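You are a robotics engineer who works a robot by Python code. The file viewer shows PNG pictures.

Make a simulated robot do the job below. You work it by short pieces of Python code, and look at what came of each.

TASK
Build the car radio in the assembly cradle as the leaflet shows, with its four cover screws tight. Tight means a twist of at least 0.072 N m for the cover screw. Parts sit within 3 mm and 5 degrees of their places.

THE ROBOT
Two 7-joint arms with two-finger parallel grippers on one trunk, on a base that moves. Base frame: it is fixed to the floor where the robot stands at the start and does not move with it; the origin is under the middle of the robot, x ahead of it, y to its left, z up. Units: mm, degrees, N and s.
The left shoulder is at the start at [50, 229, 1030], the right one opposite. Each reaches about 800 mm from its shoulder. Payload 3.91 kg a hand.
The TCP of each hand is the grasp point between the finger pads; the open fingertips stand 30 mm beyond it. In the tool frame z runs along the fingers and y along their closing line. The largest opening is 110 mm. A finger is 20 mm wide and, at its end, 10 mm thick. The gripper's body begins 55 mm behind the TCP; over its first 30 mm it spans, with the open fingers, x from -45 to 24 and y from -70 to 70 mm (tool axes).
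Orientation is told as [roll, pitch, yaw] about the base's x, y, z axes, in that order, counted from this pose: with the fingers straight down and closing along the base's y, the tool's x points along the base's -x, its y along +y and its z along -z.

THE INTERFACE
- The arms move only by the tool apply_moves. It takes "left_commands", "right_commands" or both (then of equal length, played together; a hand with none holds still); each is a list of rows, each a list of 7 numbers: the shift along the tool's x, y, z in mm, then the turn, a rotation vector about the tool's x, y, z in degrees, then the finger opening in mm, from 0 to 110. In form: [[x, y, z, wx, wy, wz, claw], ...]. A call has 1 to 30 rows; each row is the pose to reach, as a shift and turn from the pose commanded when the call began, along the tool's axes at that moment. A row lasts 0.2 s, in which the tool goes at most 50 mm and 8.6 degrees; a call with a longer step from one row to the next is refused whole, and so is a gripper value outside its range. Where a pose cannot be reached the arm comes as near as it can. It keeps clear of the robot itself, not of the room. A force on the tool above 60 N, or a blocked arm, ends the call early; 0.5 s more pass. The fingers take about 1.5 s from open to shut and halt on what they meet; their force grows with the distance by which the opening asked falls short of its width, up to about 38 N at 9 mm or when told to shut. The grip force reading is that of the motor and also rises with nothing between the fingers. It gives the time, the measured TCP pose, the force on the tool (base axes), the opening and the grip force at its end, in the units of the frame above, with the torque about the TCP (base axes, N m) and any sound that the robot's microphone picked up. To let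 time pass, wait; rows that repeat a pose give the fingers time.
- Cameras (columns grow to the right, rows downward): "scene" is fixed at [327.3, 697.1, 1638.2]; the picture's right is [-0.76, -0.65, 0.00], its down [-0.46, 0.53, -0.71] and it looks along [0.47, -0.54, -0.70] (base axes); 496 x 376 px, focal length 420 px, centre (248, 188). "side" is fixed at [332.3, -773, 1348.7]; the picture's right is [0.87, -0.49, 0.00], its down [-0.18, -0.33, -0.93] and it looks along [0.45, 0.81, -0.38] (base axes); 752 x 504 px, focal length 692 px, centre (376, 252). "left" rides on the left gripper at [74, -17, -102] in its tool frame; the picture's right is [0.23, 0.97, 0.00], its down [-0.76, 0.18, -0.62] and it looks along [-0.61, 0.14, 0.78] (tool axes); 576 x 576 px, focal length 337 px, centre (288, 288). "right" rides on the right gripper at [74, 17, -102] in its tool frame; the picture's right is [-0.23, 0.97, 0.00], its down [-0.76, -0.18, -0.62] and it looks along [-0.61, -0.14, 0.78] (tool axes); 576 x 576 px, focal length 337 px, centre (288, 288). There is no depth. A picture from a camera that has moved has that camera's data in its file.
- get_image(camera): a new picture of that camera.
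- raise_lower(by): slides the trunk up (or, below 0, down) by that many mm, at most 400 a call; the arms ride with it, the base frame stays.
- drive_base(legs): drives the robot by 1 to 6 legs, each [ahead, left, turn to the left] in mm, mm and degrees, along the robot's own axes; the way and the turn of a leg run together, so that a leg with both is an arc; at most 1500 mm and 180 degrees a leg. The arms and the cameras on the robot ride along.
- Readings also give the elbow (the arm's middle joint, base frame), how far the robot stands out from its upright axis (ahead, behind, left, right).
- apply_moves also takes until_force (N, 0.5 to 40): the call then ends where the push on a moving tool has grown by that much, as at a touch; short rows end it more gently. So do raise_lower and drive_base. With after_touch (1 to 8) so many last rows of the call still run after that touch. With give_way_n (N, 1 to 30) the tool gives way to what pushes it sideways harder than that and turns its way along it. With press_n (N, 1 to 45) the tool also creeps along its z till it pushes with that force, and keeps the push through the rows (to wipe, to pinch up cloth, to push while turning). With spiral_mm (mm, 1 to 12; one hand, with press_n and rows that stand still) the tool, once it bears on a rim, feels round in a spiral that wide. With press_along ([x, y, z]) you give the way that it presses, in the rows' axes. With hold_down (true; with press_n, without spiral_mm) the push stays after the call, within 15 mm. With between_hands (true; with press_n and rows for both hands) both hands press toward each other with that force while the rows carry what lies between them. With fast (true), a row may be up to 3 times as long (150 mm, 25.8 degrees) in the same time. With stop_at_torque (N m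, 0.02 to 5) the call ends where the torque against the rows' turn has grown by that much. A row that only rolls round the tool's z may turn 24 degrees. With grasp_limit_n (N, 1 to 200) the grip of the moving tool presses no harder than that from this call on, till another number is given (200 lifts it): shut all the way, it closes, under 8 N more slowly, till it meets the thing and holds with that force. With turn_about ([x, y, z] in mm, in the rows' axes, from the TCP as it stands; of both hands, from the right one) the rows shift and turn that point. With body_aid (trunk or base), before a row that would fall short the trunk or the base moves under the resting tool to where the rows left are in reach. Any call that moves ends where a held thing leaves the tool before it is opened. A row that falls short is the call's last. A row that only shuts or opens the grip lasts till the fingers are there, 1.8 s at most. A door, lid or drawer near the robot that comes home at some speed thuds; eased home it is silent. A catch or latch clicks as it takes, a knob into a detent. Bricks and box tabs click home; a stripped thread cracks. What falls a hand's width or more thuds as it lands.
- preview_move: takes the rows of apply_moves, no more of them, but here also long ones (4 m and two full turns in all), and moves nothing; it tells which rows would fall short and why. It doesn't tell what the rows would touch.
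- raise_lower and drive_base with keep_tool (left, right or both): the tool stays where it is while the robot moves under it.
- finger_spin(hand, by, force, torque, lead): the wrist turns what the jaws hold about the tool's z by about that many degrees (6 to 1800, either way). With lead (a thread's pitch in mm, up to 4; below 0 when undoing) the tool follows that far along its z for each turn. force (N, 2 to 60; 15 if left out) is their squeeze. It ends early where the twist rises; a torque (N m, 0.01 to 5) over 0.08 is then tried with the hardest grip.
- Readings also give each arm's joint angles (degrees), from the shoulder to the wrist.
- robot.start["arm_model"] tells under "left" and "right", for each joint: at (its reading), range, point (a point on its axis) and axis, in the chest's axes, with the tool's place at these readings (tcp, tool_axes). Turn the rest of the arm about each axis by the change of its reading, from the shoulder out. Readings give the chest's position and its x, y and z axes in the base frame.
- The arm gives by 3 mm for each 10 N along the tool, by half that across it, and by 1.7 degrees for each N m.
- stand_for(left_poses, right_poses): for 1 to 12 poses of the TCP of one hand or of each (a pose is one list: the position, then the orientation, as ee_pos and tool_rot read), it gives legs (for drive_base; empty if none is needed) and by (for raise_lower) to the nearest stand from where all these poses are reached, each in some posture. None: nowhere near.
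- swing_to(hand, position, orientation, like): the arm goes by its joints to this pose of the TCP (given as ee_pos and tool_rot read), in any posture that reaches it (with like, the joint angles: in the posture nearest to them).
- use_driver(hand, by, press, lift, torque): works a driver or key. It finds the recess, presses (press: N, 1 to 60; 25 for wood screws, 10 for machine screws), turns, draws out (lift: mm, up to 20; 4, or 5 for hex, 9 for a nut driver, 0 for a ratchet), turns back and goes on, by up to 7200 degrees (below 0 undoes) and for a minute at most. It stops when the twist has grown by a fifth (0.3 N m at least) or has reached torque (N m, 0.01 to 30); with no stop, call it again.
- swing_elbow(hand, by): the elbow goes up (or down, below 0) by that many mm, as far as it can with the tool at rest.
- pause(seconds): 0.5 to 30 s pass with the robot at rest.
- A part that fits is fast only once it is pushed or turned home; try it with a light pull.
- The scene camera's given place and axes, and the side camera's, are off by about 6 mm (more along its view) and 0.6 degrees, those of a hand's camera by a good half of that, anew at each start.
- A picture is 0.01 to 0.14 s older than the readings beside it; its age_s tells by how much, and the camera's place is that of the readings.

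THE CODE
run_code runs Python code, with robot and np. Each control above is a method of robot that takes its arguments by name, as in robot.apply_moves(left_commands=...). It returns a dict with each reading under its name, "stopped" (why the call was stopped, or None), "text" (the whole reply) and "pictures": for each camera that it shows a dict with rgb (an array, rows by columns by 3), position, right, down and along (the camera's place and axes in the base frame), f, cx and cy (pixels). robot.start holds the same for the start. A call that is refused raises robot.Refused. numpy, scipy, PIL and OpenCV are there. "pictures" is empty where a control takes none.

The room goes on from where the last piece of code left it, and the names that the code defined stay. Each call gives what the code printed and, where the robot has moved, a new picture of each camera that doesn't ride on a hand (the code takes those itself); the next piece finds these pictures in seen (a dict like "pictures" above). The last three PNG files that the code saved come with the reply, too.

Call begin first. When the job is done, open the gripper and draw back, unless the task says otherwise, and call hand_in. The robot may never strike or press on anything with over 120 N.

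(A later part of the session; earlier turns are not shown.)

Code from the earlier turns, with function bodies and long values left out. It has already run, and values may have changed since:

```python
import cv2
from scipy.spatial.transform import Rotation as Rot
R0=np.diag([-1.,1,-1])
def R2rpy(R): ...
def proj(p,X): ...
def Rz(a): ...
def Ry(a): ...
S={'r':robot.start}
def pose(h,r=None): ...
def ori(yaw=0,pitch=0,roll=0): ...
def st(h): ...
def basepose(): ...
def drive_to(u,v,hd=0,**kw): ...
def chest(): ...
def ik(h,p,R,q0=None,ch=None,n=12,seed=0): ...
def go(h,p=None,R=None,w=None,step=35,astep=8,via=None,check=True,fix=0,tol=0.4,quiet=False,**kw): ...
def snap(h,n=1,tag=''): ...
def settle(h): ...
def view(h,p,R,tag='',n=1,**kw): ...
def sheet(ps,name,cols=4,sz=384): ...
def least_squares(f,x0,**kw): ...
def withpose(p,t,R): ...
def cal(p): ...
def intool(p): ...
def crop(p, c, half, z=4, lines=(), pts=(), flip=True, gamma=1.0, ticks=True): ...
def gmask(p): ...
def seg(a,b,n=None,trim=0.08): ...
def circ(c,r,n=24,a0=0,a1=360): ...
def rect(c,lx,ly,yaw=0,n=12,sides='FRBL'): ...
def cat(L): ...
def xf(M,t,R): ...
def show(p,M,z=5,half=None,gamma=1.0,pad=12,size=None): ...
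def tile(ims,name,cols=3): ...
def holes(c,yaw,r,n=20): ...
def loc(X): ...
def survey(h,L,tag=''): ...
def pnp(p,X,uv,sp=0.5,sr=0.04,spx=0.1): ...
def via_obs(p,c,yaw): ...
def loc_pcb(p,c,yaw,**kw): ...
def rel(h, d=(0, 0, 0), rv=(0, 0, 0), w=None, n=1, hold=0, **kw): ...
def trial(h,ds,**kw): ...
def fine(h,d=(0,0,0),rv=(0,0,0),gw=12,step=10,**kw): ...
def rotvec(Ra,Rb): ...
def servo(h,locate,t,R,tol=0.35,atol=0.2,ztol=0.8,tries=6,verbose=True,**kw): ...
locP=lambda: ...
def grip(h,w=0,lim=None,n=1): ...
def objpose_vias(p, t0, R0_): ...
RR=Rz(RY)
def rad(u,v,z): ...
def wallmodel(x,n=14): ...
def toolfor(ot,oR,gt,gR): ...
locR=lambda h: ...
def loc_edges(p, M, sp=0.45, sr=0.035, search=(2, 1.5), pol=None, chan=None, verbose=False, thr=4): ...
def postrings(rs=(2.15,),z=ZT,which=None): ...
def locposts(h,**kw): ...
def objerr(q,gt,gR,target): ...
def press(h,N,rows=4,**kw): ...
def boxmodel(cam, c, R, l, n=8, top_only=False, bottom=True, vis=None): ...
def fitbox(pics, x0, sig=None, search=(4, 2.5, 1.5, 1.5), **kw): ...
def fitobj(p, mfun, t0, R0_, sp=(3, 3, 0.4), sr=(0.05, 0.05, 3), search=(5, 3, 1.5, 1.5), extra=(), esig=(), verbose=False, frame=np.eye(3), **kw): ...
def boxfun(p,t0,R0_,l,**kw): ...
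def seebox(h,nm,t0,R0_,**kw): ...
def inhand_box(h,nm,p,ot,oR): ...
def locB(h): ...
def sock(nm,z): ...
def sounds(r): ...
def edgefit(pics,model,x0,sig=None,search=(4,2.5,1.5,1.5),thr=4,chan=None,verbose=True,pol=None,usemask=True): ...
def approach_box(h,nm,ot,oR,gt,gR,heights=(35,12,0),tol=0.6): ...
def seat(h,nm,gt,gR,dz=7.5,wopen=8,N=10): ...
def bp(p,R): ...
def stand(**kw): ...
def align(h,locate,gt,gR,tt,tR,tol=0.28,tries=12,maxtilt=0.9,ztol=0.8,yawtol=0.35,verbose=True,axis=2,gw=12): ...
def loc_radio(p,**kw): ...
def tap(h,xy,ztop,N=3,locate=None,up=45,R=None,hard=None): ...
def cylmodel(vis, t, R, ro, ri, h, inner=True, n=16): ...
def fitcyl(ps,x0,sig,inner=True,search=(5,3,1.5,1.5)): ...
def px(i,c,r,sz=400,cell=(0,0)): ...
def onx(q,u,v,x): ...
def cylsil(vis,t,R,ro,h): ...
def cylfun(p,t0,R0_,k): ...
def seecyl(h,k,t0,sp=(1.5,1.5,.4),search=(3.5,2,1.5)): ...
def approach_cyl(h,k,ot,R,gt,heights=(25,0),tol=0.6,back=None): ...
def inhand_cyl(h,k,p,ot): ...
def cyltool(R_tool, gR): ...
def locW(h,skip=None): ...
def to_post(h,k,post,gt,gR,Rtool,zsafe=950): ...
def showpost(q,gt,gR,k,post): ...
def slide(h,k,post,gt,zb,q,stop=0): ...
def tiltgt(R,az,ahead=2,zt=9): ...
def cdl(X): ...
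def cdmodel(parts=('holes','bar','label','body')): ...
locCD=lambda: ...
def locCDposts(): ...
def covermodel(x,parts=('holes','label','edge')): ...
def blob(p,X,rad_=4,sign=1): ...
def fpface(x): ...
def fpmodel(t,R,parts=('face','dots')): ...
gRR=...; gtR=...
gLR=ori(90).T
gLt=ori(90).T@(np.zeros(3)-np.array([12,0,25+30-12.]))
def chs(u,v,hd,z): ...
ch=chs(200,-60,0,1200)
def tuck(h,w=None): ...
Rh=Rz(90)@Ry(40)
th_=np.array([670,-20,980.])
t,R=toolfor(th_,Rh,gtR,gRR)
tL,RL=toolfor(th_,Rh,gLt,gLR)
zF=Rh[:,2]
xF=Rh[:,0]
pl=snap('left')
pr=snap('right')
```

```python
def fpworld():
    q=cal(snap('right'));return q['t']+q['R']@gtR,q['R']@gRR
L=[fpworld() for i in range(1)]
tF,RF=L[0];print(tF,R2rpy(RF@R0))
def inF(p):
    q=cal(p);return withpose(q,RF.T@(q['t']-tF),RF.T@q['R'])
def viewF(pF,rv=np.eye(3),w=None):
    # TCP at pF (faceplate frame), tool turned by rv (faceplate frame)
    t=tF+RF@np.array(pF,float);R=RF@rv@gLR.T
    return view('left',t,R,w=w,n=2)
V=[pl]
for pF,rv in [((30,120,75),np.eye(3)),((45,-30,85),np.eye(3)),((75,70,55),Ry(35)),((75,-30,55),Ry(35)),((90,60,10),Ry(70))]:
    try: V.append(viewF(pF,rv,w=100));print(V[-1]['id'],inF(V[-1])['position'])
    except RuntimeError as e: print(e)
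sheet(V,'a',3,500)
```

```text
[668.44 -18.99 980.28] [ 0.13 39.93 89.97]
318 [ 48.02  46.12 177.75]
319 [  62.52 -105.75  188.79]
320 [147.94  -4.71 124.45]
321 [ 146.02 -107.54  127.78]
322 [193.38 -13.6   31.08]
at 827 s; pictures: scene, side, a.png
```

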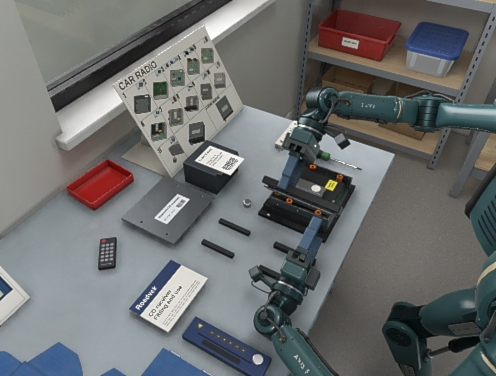

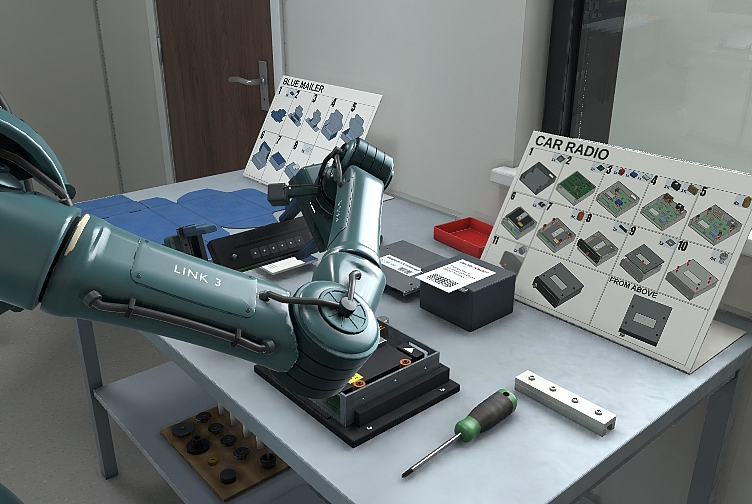

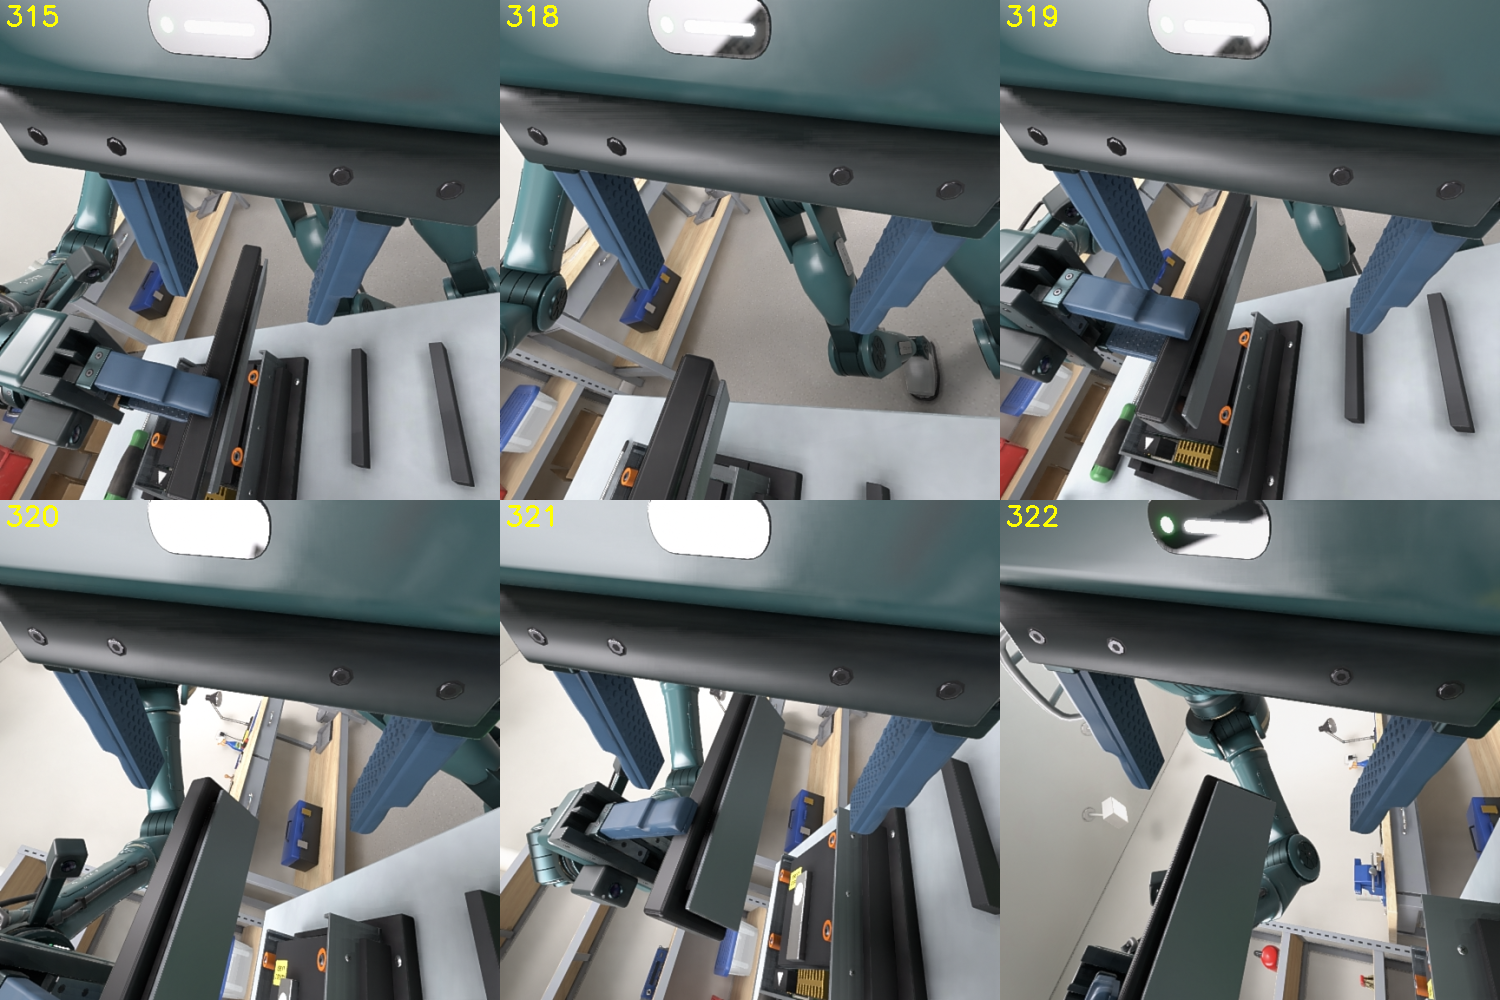

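```python
go('left',tF+RF@np.array([45,0,90.]),RF@gLR.T,via=[(tF+RF@np.array([85,30,60.]),RF@Ry(35)@gLR.T)])
def boxlines(x0,x1,y0,y1,z0,z1):
    return [[[x,y0,z0],[x,y1,z0],[x,y1,z1],[x,y0,z1],[x,y0,z0]] for x in (x0,x1)]+[[[x0,y,z],[x1,y,z]] for y in (y0,y1) for z in (z0,z1)]
LL=boxlines(0,16,-90.7,90.7,-25,25)+boxlines(21,24,-85,85,-23,23)
VF=[inF(p) for p in V]
ims=[]
for k,y in [(0,80),(1,80),(3,80),(5,80),(2,-80),(4,-80)]:
    p=VF[k];c=proj(p,[15,y,10]);ims.append(crop(p,c,50,5,gamma=0.6))
tile(ims,'a',3)
ims=[]
for k,y in [(0,80),(1,80),(3,80),(5,80),(2,-80),(4,-80)]:
    p=VF[k];c=proj(p,[15,y,10]);ims.append(crop(p,c,50,5,lines=LL,gamma=0.6))
tile(ims,'b',3)
```

```text
left p [ 669.25   74.59 1020.7 ] rpy [ 39.6  -0.1 179.9] F [-1.   -0.92  0.9 ] T [-0.   -0.02 -0.02] w 99.7 gf 0.0 q [72.3, 45.1, -67.9, 101.1, -76.3, 69.6, 50.8] stop None
at 829 s; pictures: scene, side, a.png, b.png
```

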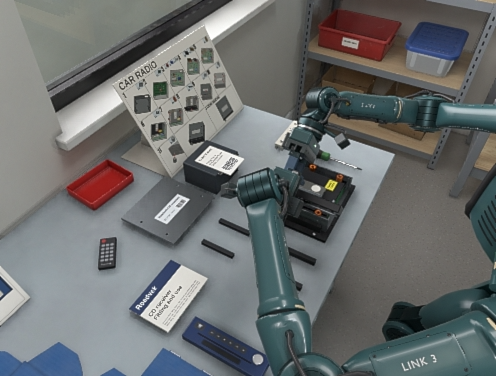

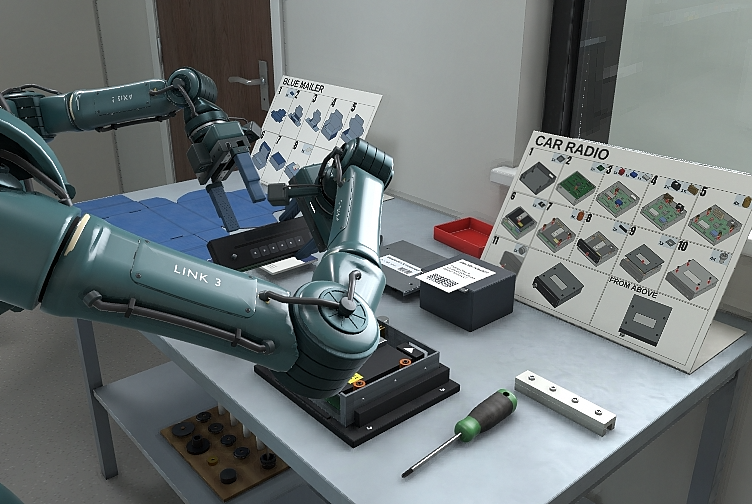

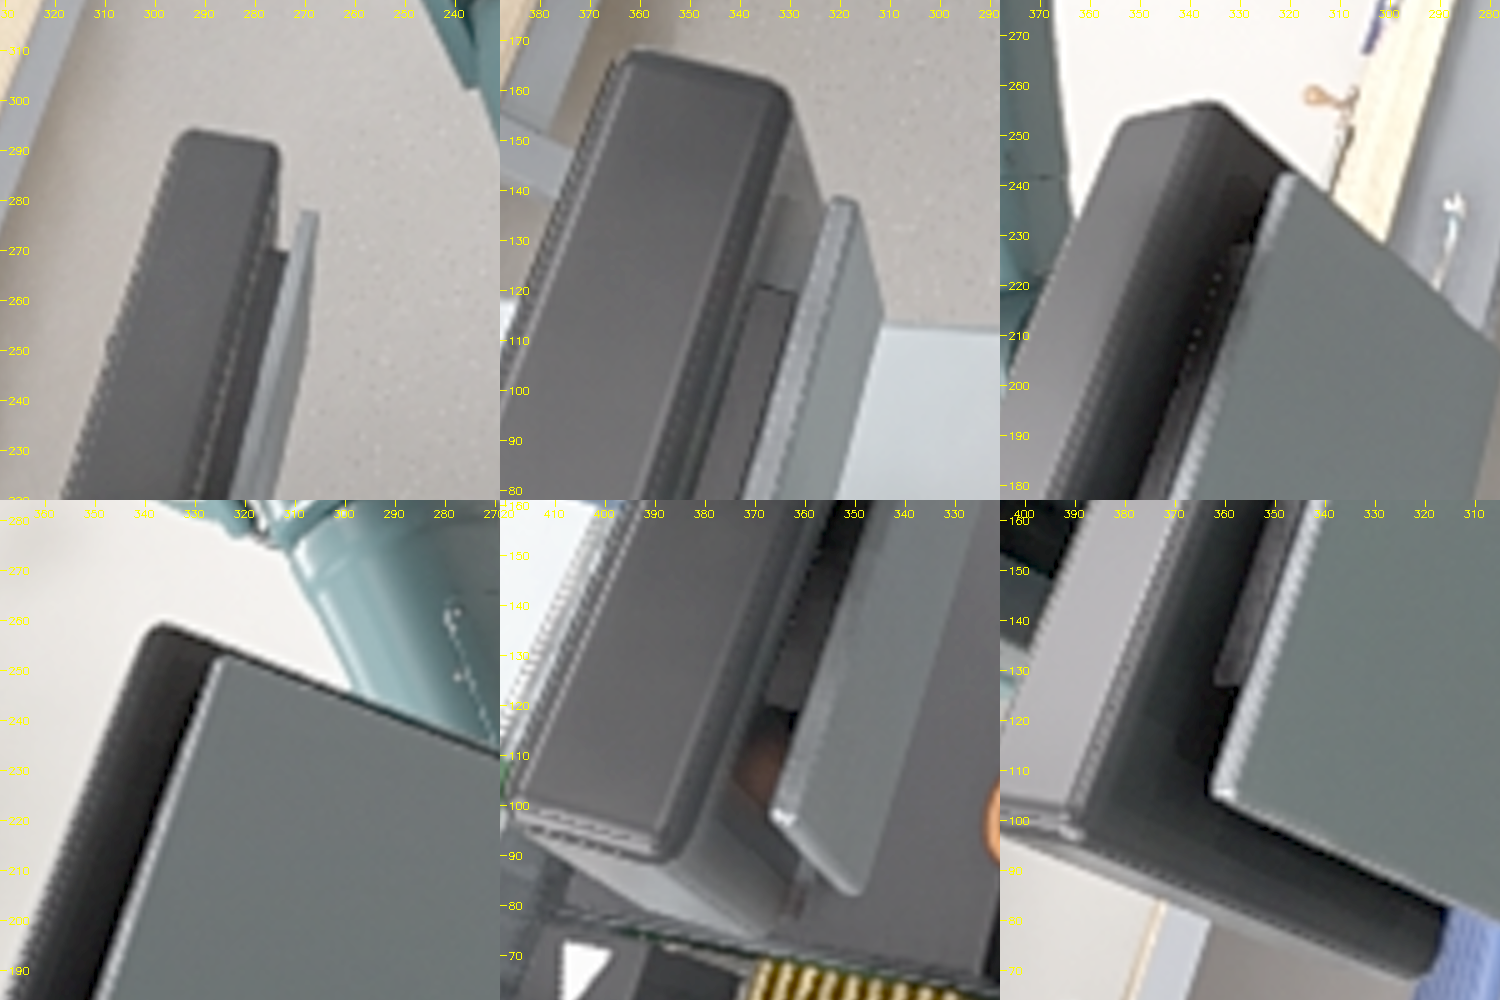

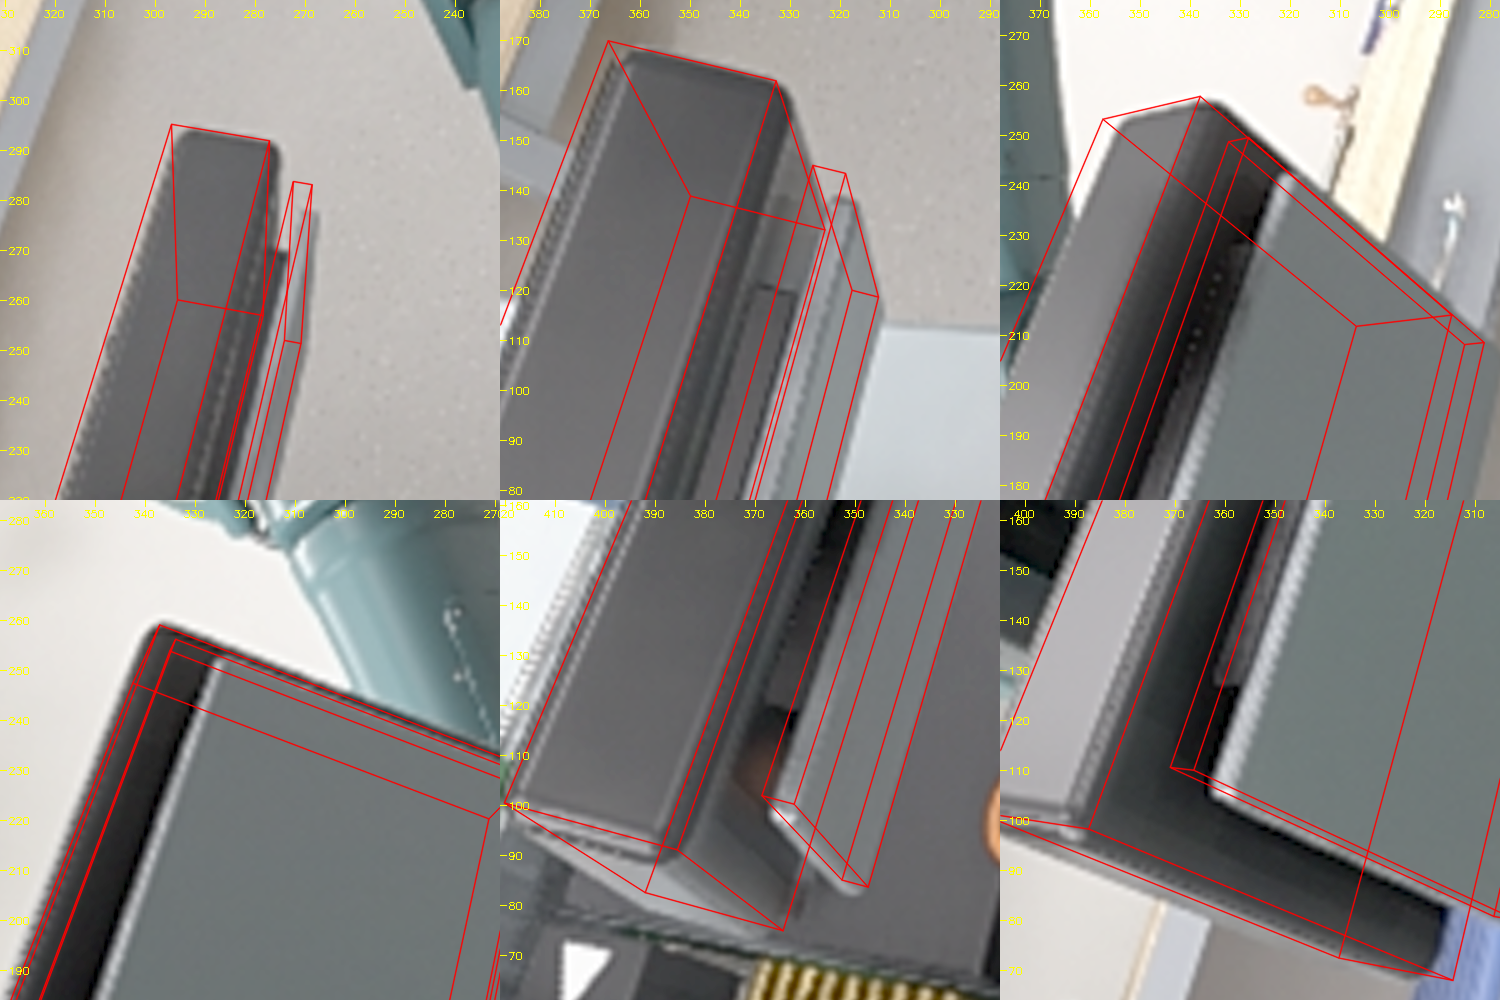

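```python
def fpback(x,cam,n=14):
    xb,yb,xr0,xr1,yr,z0,z1,rr=x
    L=[]
    # rear plate: back face outline, front-top edge
    L+=[seg([xr1,yr,z1],[xr1,-yr,z1],2*n,.02),seg([xr1,-yr,z0],[xr1,yr,z0],2*n,.02),seg([xr1,yr,z0],[xr1,yr,z1],n//2),seg([xr1,-yr,z1],[xr1,-yr,z0],n//2),seg([xr0,-yr,z1],[xr0,yr,z1],2*n,.02)]
    # body silhouettes: rounded edges (radius rr)
    def sil(c,a,b,side,nn):
        c=np.array(c,float);a=np.array(a,float);b=np.array(b,float);T=(b-a)/np.linalg.norm(b-a)
        v=a-cam;v=v-T*(v@T);nrm=np.cross(T,v);nrm/=np.linalg.norm(nrm);nrm*=np.sign(nrm@np.array(side,float))
        return seg(a+nrm*rr,b+nrm*rr,nn,.03)
    zt=25-rr
    L.append(sil(0,[rr,-yb+4,zt],[rr,yb-4,zt],[-1,0,1],2*n))
    L.append(sil(0,[3,yb-rr,zt],[xb-3,yb-rr,zt],[0,1,1],5))
    L.append(sil(0,[xb-rr,yb-rr,22],[xb-rr,yb-rr,-22],[1,1,0],8))
    return cat(L)
x0=np.array([16.5,91,21.7,24.2,85,-23,18.5,2])
def mod(x,k):
    M=fpback(x[:8],VF[k]['position']);return M[0]+x[8:11]+x[11+3*k:14+3*k],M[1]
x=edgefit(VF,mod,np.r_[x0,np.zeros(3+18)],sig=np.r_[2,1,2,2,2,3,3,0.5,[1.5]*3,[0.7]*18],search=(4,2.5,1.5,1.5),thr=3)
ims=[]
for k,y in [(0,80),(1,80),(3,80),(5,80),(2,-80),(4,-80)]:
    p=VF[k];c=proj(p,[15,y,10]);o=x[8:11]+x[11+3*k:14+3*k]
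    LL=[np.array(l)+o for l in boxlines(0,x[0],-x[1],x[1],-25,25)+boxlines(x[2],x[3],-x[4],x[4],x[5],x[6])]
    ims.append(crop(p,c,50,5,lines=LL,gamma=0.6))
tile(ims,'b',3);FPX=x.copy()
```

```text
fit [ 17.56  91.56  21.73  23.99  85.91 -26.36  16.26   1.98   0.45  -0.46   1.01  -0.01   0.93  -0.21  -0.04  -0.19  -0.06  -0.44  -0.87   0.14   0.57   0.05
  -0.89  -0.35   0.13   0.92   0.36  -0.15   0.32] n [133, 52, 120, 81, 115, 92] med px 0.40 inl 0.57
at 829 s; pictures: b.png
```

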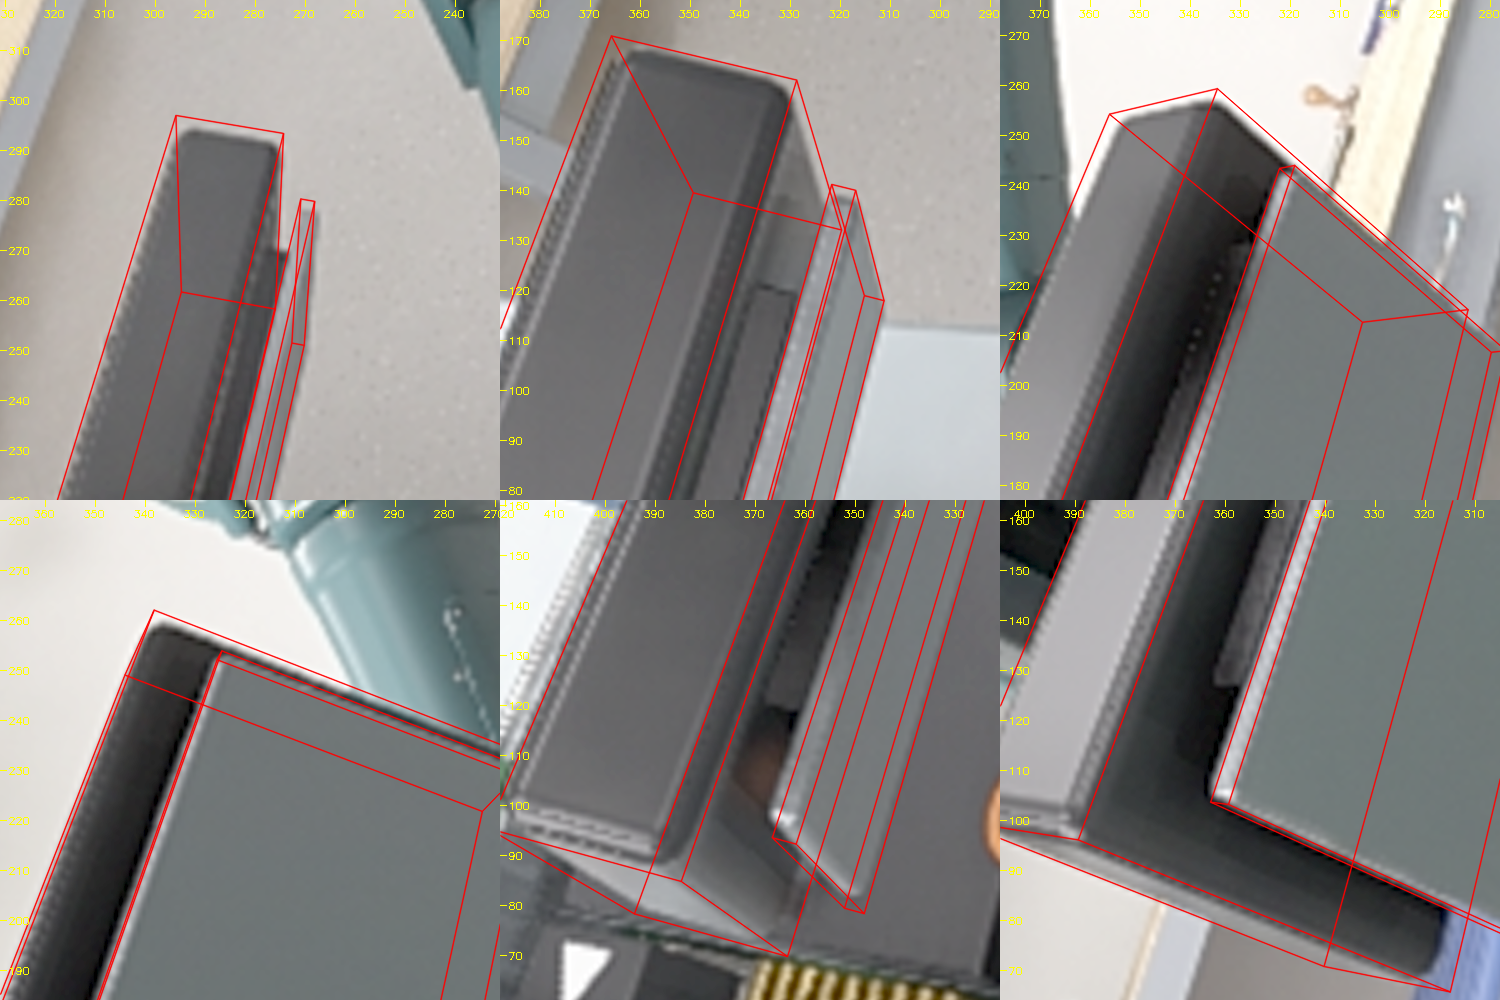

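```python
def fpback(x,cam,n=14):
    xb,yb,xr0,xr1,yr,z0,z1,rr=x
    L=[];e=0.25
    L+=[seg([xr1-e,yr,z1-e],[xr1-e,-yr,z1-e],2*n,.02),seg([xr1,-yr,z0],[xr1,yr,z0],2*n,.02),seg([xr0,-yr,z1],[xr0,yr,z1],2*n,.02)]
    L+=[seg([xr1,yr,z0],[xr1,yr,z1],n),seg([xr1,-yr,z1],[xr1,-yr,z0],n)]
    def sil(a,b,side,nn):
        a=np.array(a,float);b=np.array(b,float);T=(b-a)/np.linalg.norm(b-a)
        v=a-cam;v=v-T*(v@T);nrm=np.cross(T,v);nrm/=np.linalg.norm(nrm);nrm*=np.sign(nrm@np.array(side,float))
        return seg(a+nrm*rr,b+nrm*rr,nn,.03)
    zt=25-rr
    L.append(sil([rr,-yb+4,zt],[rr,yb-4,zt],[-1,0,0.2],2*n))
    L.append(sil([3,yb-rr,zt],[xb-3,yb-rr,zt],[0,1,1],8))
    L.append(sil([xb-rr,yb-rr,22],[xb-rr,yb-rr,5],[1,1,0],8))
    L.append(seg([xr0+.5,yr,z1],[xr1-.5,yr,z1],3,.1))
    if cam[1]<-95:
        L.append(sil([xb-rr,-yb+rr,-zt],[rr,-yb+rr,-zt],[0,-1,-1],6) if cam[0]<100 else sil([rr,-yb+rr,zt-2],[rr,-yb+rr,-zt+2],[0,-1,0],8))
    return cat(L)
x0=np.array([17.3,90.8,21.6,24,85.2,-25,17,2])
def mod(x,k):
    M=fpback(x[:8],VF[k]['position']);dR=Rot.from_rotvec(np.radians(x[11:14])).as_matrix()
    return M[0]@dR.T+x[8:11]+x[14+3*k:17+3*k],M[1]@dR.T
x=edgefit(VF,mod,np.r_[x0,0.4,-0.4,0.3,np.zeros(3+18)],sig=np.r_[2,0.5,2,0.3,2,1,3,0.5,[1.5]*3,[0.6]*3,[0.8]*18],search=(3,2,1.5,1.2),thr=3)
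ims=[]
for k,y in [(0,80),(1,80),(3,80),(5,80),(2,-80),(4,-80)]:
    p=VF[k];c=proj(p,[15,y,10]);o=x[8:11]+x[14+3*k:17+3*k];dR=Rot.from_rotvec(np.radians(x[11:14])).as_matrix()
    LL=[np.array(l)@dR.T+o for l in boxlines(0,x[0],-x[1],x[1],-25,25)+boxlines(x[2],x[3],-x[4],x[4],x[5],x[6])]
    ims.append(crop(p,c,50,5,lines=LL,gamma=0.6))
tile(ims,'b',3);FPX=x.copy()
```

```text
fit [ 17.16  91.33  21.64  24.12  85.34 -25.85  16.26   1.72   0.46  -0.64   1.    -0.04  -0.07  -0.5   -0.09   0.61  -0.44  -0.49   0.1    0.06  -0.39  -0.81
   0.72   0.42   0.36  -0.94  -0.55   0.08   0.41   1.13  -0.41   0.39] n [154, 66, 149, 100, 142, 99] med px 0.18 inl 0.89
at 829 s; pictures: b.png
```

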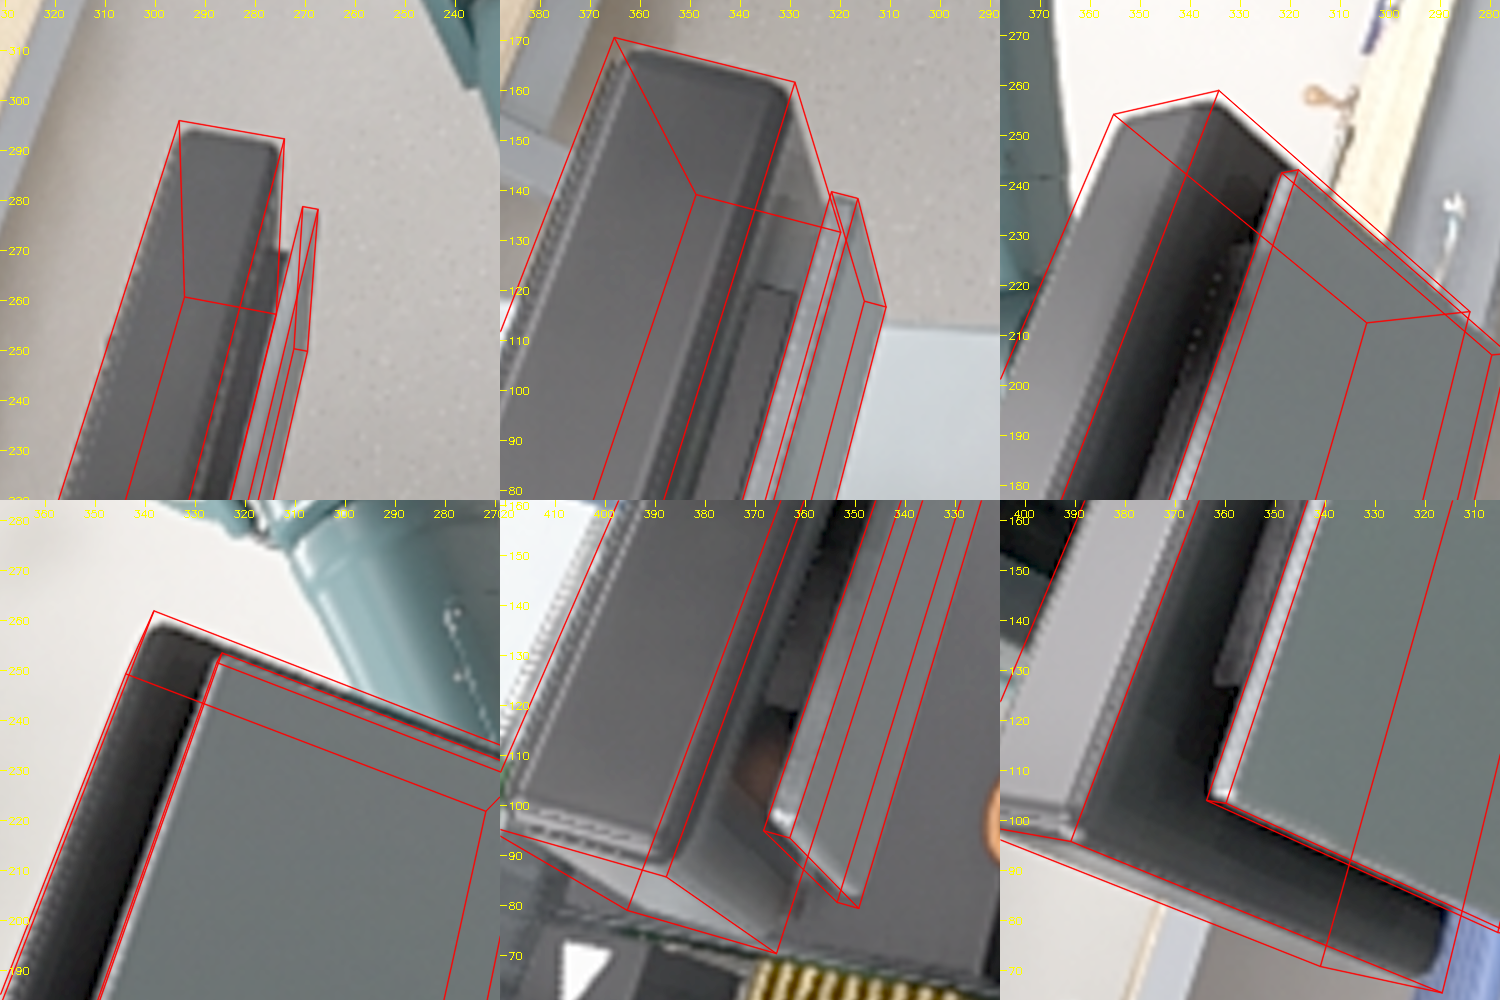

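```python
FPP=np.array([17.15,91.0,21.6,24.1,85.2,-25.2,16.8,1.7])
def fptop(cam,n=16):
    # edges seen from the top-edge grip (faceplate frame)
    xb,yb,xr0,xr1,yr,z0,z1,rr=FPP
    def sil(a,b,side,nn):
        a=np.array(a,float);b=np.array(b,float);T=(b-a)/np.linalg.norm(b-a)
        v=a-cam;v=v-T*(v@T);nrm=np.cross(T,v);nrm/=np.linalg.norm(nrm);nrm*=np.sign(nrm@np.array(side,float))
        return seg(a+nrm*rr,b+nrm*rr,nn,.03)
    zt=25-rr
    L=[seg([xr1-.2,yr,z1-.2],[xr1-.2,-yr,z1-.2],2*n,.02),seg([xr0,-yr,z1],[xr0,yr,z1],2*n,.02),sil([rr,-yb+4,zt],[rr,yb-4,zt],[-1,0,0.2],2*n),sil([3,yb-rr,zt],[xb-3,yb-rr,zt],[0,1,1],10)]
    if cam[0]>xr1+3: L.append(seg([xr1,-yr,z0],[xr1,yr,z0],2*n,.02))
    return cat(L)
tF=tF+RF@np.array([0.45,-0.6,0.6]);RF=RF@Rz(-0.5)
def locF(verbose=True):
    p=inF(snap('left'));q=loc_edges(p,fptop(p['position']),sp=0.9,sr=0.2,search=(3,2,1.5),thr=3,verbose=verbose);return q
go('left',tF+RF@np.array([12,0,66.]),RF@gLR.T,w=50);settle('left')
q=locF();print(q['t'],rotvec(q['R'],gLR.T))
pr=snap('right')
tile([show(q,fptop(q['position']),size=760,gamma=0.7,half=200),cv2.resize(pr['rgb'][::-1,::-1],(760,760))],'a')
```

```text
left p [ 666.34   33.86 1022.3 ] rpy [ 40.    0.2 179.5] F [ 0.35 -0.79 -0.1 ] T [-0.03  0.01 -0.02] w 81.7 gf 0.0 q [74.1, 39.7, -70.4, 100.6, -78.6, 67.2, 55.2] stop None
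fit [-0.01  0.46 -0.35 -0.02  0.3   0.  ] n [130] med px 0.17 inl 0.85
[12.47  2.68 65.5 ] [ 0.01 -0.45  0.12]
at 831 s; pictures: scene, side, a.png
```

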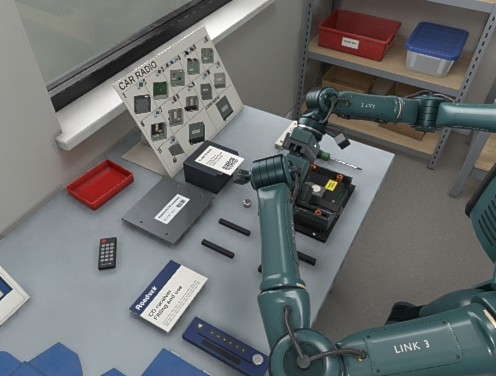

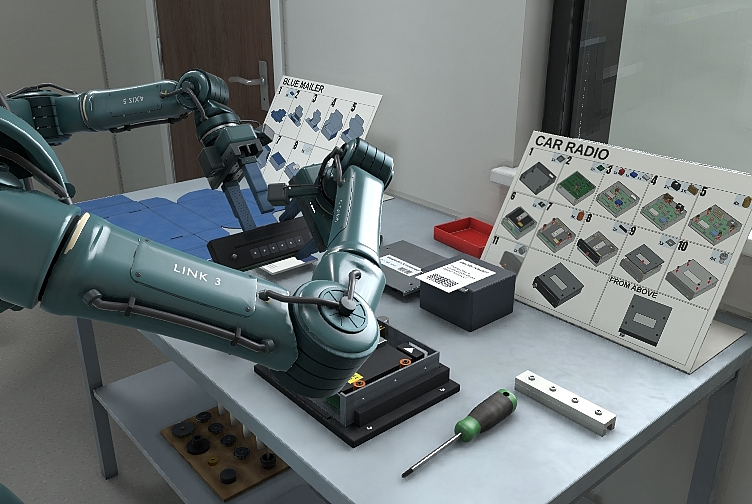

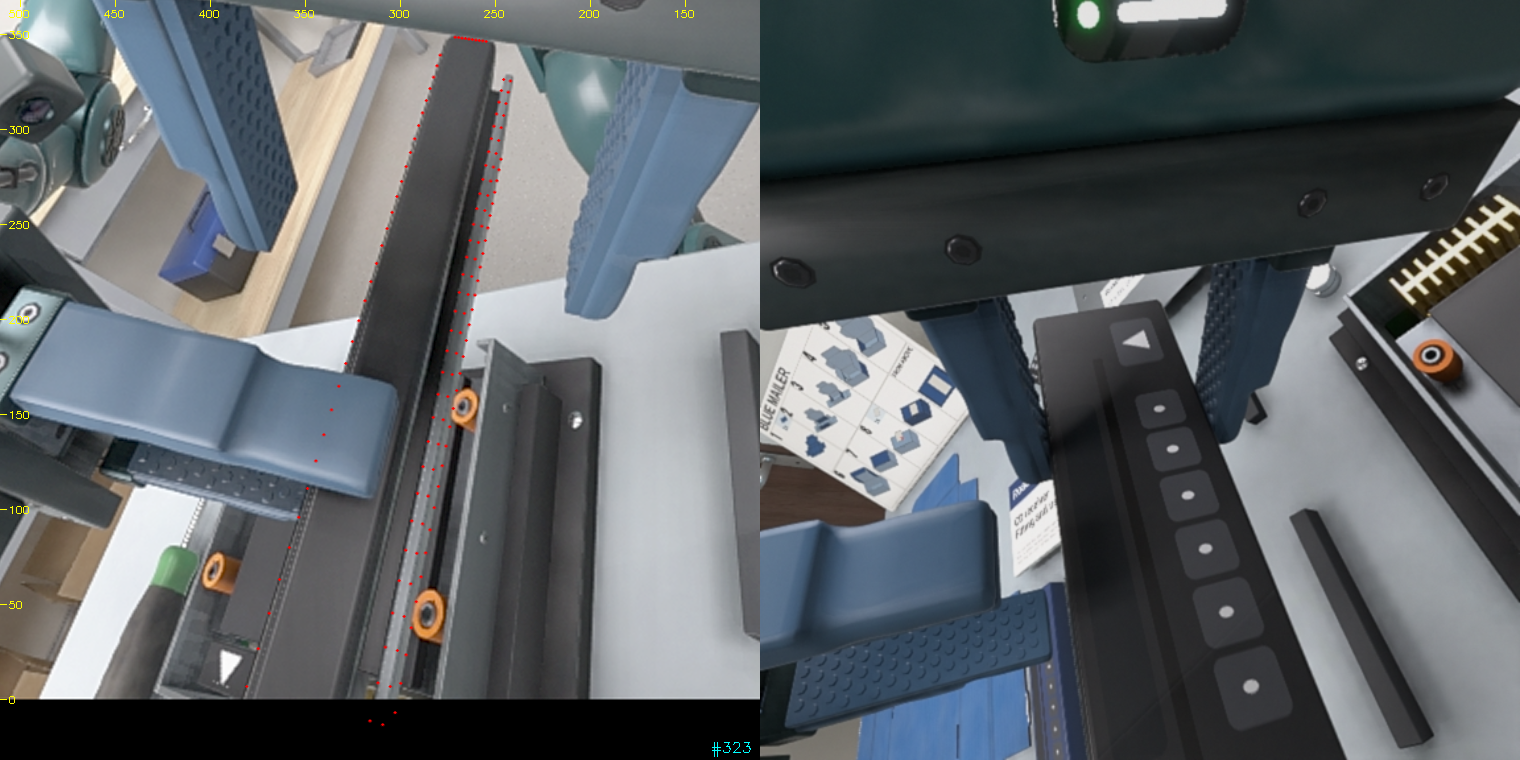

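```python
grip('left',44)
q=locF();print(q['t'],rotvec(q['R'],gLR.T))
tgt=np.array([12.05,2,33.])
r=fine('left',RF@(tgt-q['t']),until_force=4,step=6);st('left');st('right')
q=locF();print(q['t'],rotvec(q['R'],gLR.T))
pr=snap('right')
tile([show(q,fptop(q['position']),size=760,gamma=0.7,half=200),cv2.resize(pr['rgb'][::-1,::-1],(760,760))],'a')
```

```text
left p [ 667.16   33.9  1023.7 ] rpy [ 40.1   0.2 179.4] F [ 0.1  -0.53  0.8 ] T [-0.04 -0.   -0.01] w 43.8 gf 0.0 q [74.1, 39.8, -70.3, 100.6, -78.6, 67.3, 55.1] stop None
fit [-0.07  0.59 -0.41 -0.03  0.26 -0.03] n [130] med px 0.17 inl 0.84
[12.51  2.64 65.41] [-0.01 -0.41  0.1 ]
left p [667.52  12.4  998.4 ] rpy [ 40.1   0.2 179.5] F [ 0.69 -0.14 -0.6 ] T [-0.02  0.01  0.02] w 43.8 gf 0.0 q [72.3, 36.6, -72.3, 99.3, -81.8, 64.5, 56.0] stop None
right p [708.17 -30.37 990.3 ] rpy [49.6  0.  -0.7] F [ 1.2  -0.65 -0.8 ] T [-0.02 -0.06  0.  ] w 50.0 gf 22.2 q [58.1, 27.1, -53.4, 87.6, -86.7, 70.0, -134.0] stop None
fit [ 0.12  0.   -0.44 -0.21  0.31 -0.09] n [104] med px 0.23 inl 0.85
[11.45  1.77 33.25] [ 0.16 -0.47  0.1 ]
at 833 s; pictures: scene, side, a.png
```

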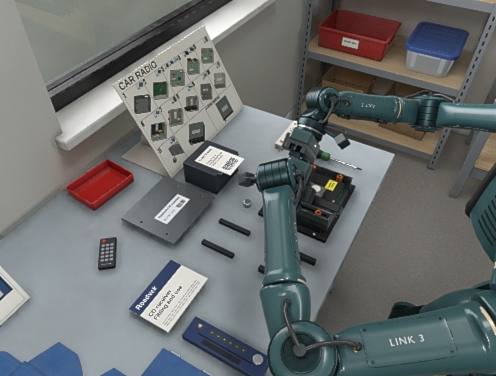

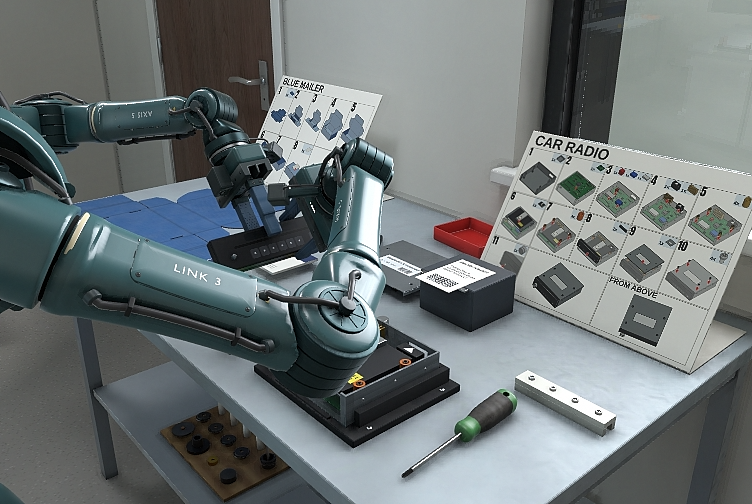

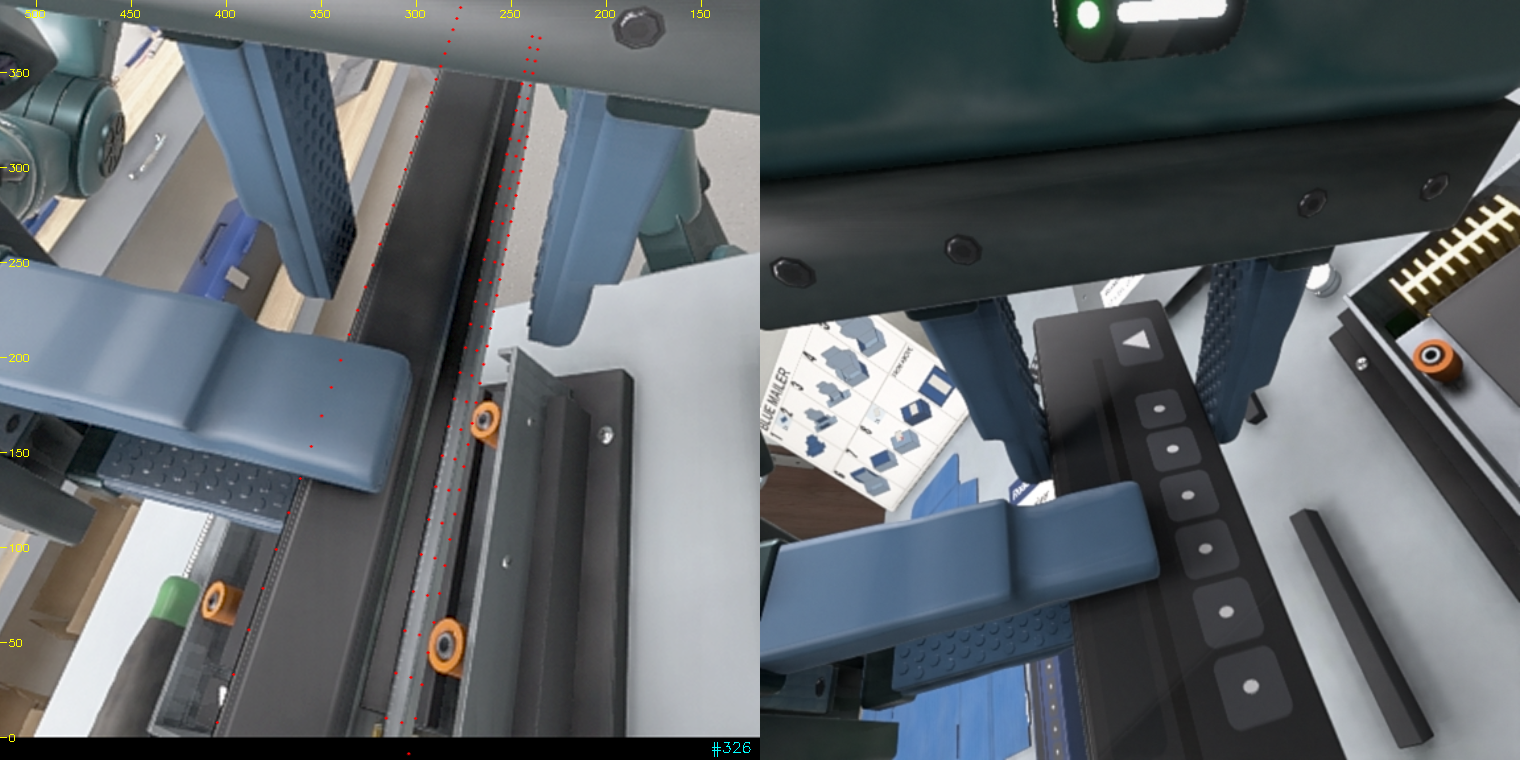

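```python
qpre=q
r=grip('left',0,28,2);st('right')
if 20<S['r']['left_width']<26:
    pr0=snap('right')
    grip('right',72);st('left')
    pr1=snap('right')
    r=fine('right',-RF[:,0]*45,step=10);st('right')
    pr2=snap('right');pl=snap('left')
    sheet([pr1,pr2,pl],'a',3,500)
```

```text
left p [667.58  12.19 998.2 ] rpy [ 40.    0.2 179.6] F [-0.51  1.02  0.7 ] T [ 0.04 -0.01 -0.03] w 23.7 gf 22.8 q [72.2, 36.6, -72.3, 99.3, -81.8, 64.5, 56.0] stop None
right p [708.13 -30.57 990.4 ] rpy [49.6  0.  -0.7] F [-0.02 -1.63 -0.5 ] T [ 0.   -0.04  0.01] w 50.0 gf 22.5 q [58.1, 27.1, -53.4, 87.5, -86.7, 70.1, -134.0] stop None
right p [708.17 -30.37 990.5 ] rpy [49.6  0.1 -0.5] F [ 0.1  -0.53  0.1 ] T [0.04 0.03 0.  ] w 72.3 gf 0.0 q [58.1, 27.1, -53.4, 87.5, -86.6, 70.1, -134.1] stop None
left p [667.66  12.07 998.  ] rpy [ 40.    0.2 179.6] F [ 0.88 -0.18 -0.4 ] T [0.03 0.   0.  ] w 23.7 gf 22.4 q [72.2, 36.6, -72.4, 99.3, -81.9, 64.5, 56.0] stop None
right p [ 707.62  -64.44 1020.8 ] rpy [49.7  0.1 -0.7] F [-0.32 -1.06 -0.4 ] T [-0.02 -0.05 -0.01] w 72.3 gf 0.0 q [59.7, 31.5, -50.6, 89.6, -82.9, 73.7, -134.2] stop None
at 837 s; pictures: scene, side, a.png
```

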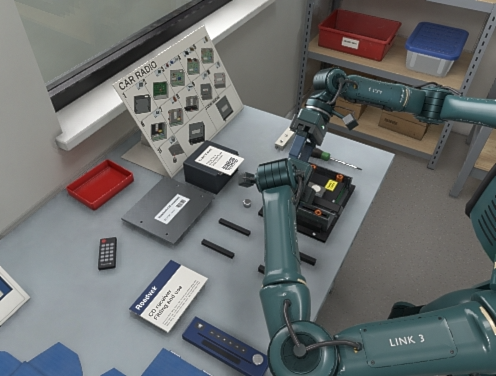

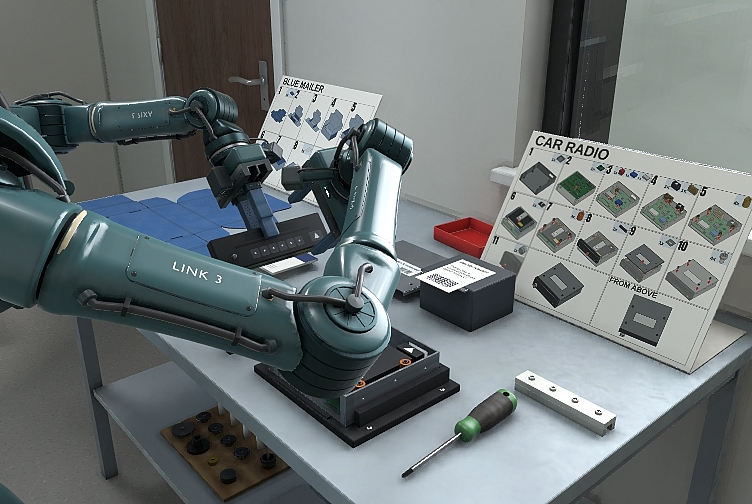

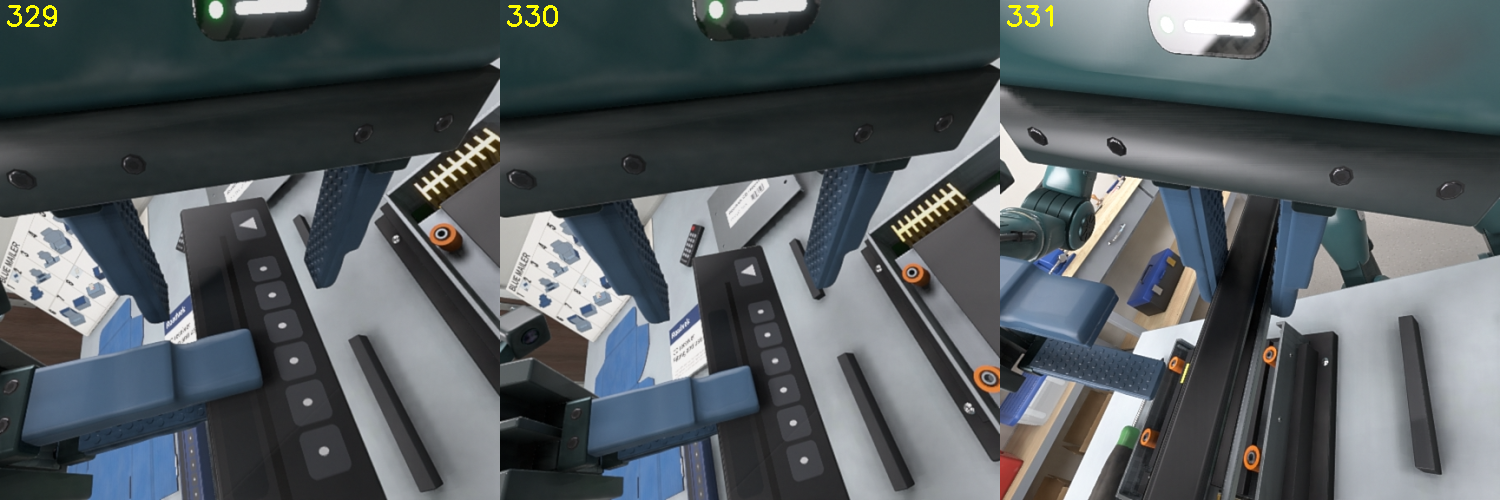

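```python
est=[]
for k,d in enumerate([(0,0,0),(-25,35,0),(0,60,0)]):
    if k: fine('right',RF@np.array(d,float),step=15)
    pr=cal(snap('right',2));pl_=cal(snap('left'))
    t,R=fitobj(pr,lambda t,R,e,k:fpmodel(t,R),tF,RF,sp=(1.5,1.5,1.5),sr=(1,1,1),search=(4,2.5,1.5,1.5),verbose=True)
    est.append((pl_['R'].T@(t-pl_['t']),pl_['R'].T@R,pr,t,R));print(est[-1][0],rotvec(gLR,est[-1][1]))
p=intool(snap('left',2));camF=gLR.T@(p['position']-gLt)
g0=np.mean([e[0] for e in est],0)
t,R=fitobj(p,lambda t,R,e,k:xf(fptop(camF),t,R),g0,gLR,sp=(.3,1,.7),sr=(.5,.3,.5),search=(3,2,1.5),verbose=True,thr=3)
print('left cam',t,rotvec(gLR,R),'pre',qpre['R'].T@(-qpre['t']))
ims=[show(p,S['M'],size=700,half=200,gamma=.7)]
pr,tt,RRr=est[1][2:]
fing=[[tt+RRr@np.array([-10,yy,zz]) for yy,zz in [(-8,30),(-8,3),(12,3),(12,30)]]]
ims.append(crop(pr,proj(pr,tt+RRr@[0,0,10]),70,5,lines=fing))
tile(ims,'a')
```

```text
fit [-0.26 -1.07 -0.06  0.82  0.14  0.16] n [82] med px 0.21 inl 0.83
[ 1.18 12.23 33.16] [ 0.9  -0.03 -0.19]
fit [-1.54 -3.06  1.26  0.58  1.    0.8 ] n [101] med px 0.27 inl 0.74
[-0.13 14.61 33.43] [ 0.64 -0.28 -1.23]
fit [-2.33 -3.46  2.76 -0.04  0.21  0.19] n [103] med px 0.18 inl 0.72
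[-0.85 15.86 32.59] [ 0.04 -0.05 -0.25]
fit [-0.    0.64  0.71 -0.47 -0.18 -0.1 ] n [43] med px 0.17 inl 0.74
left cam [ 0.07 14.87 33.77] [-0.47 -0.18 -0.1 ] pre [ 1.7  11.18 33.34]
at 839 s; pictures: scene, side, a.png
```

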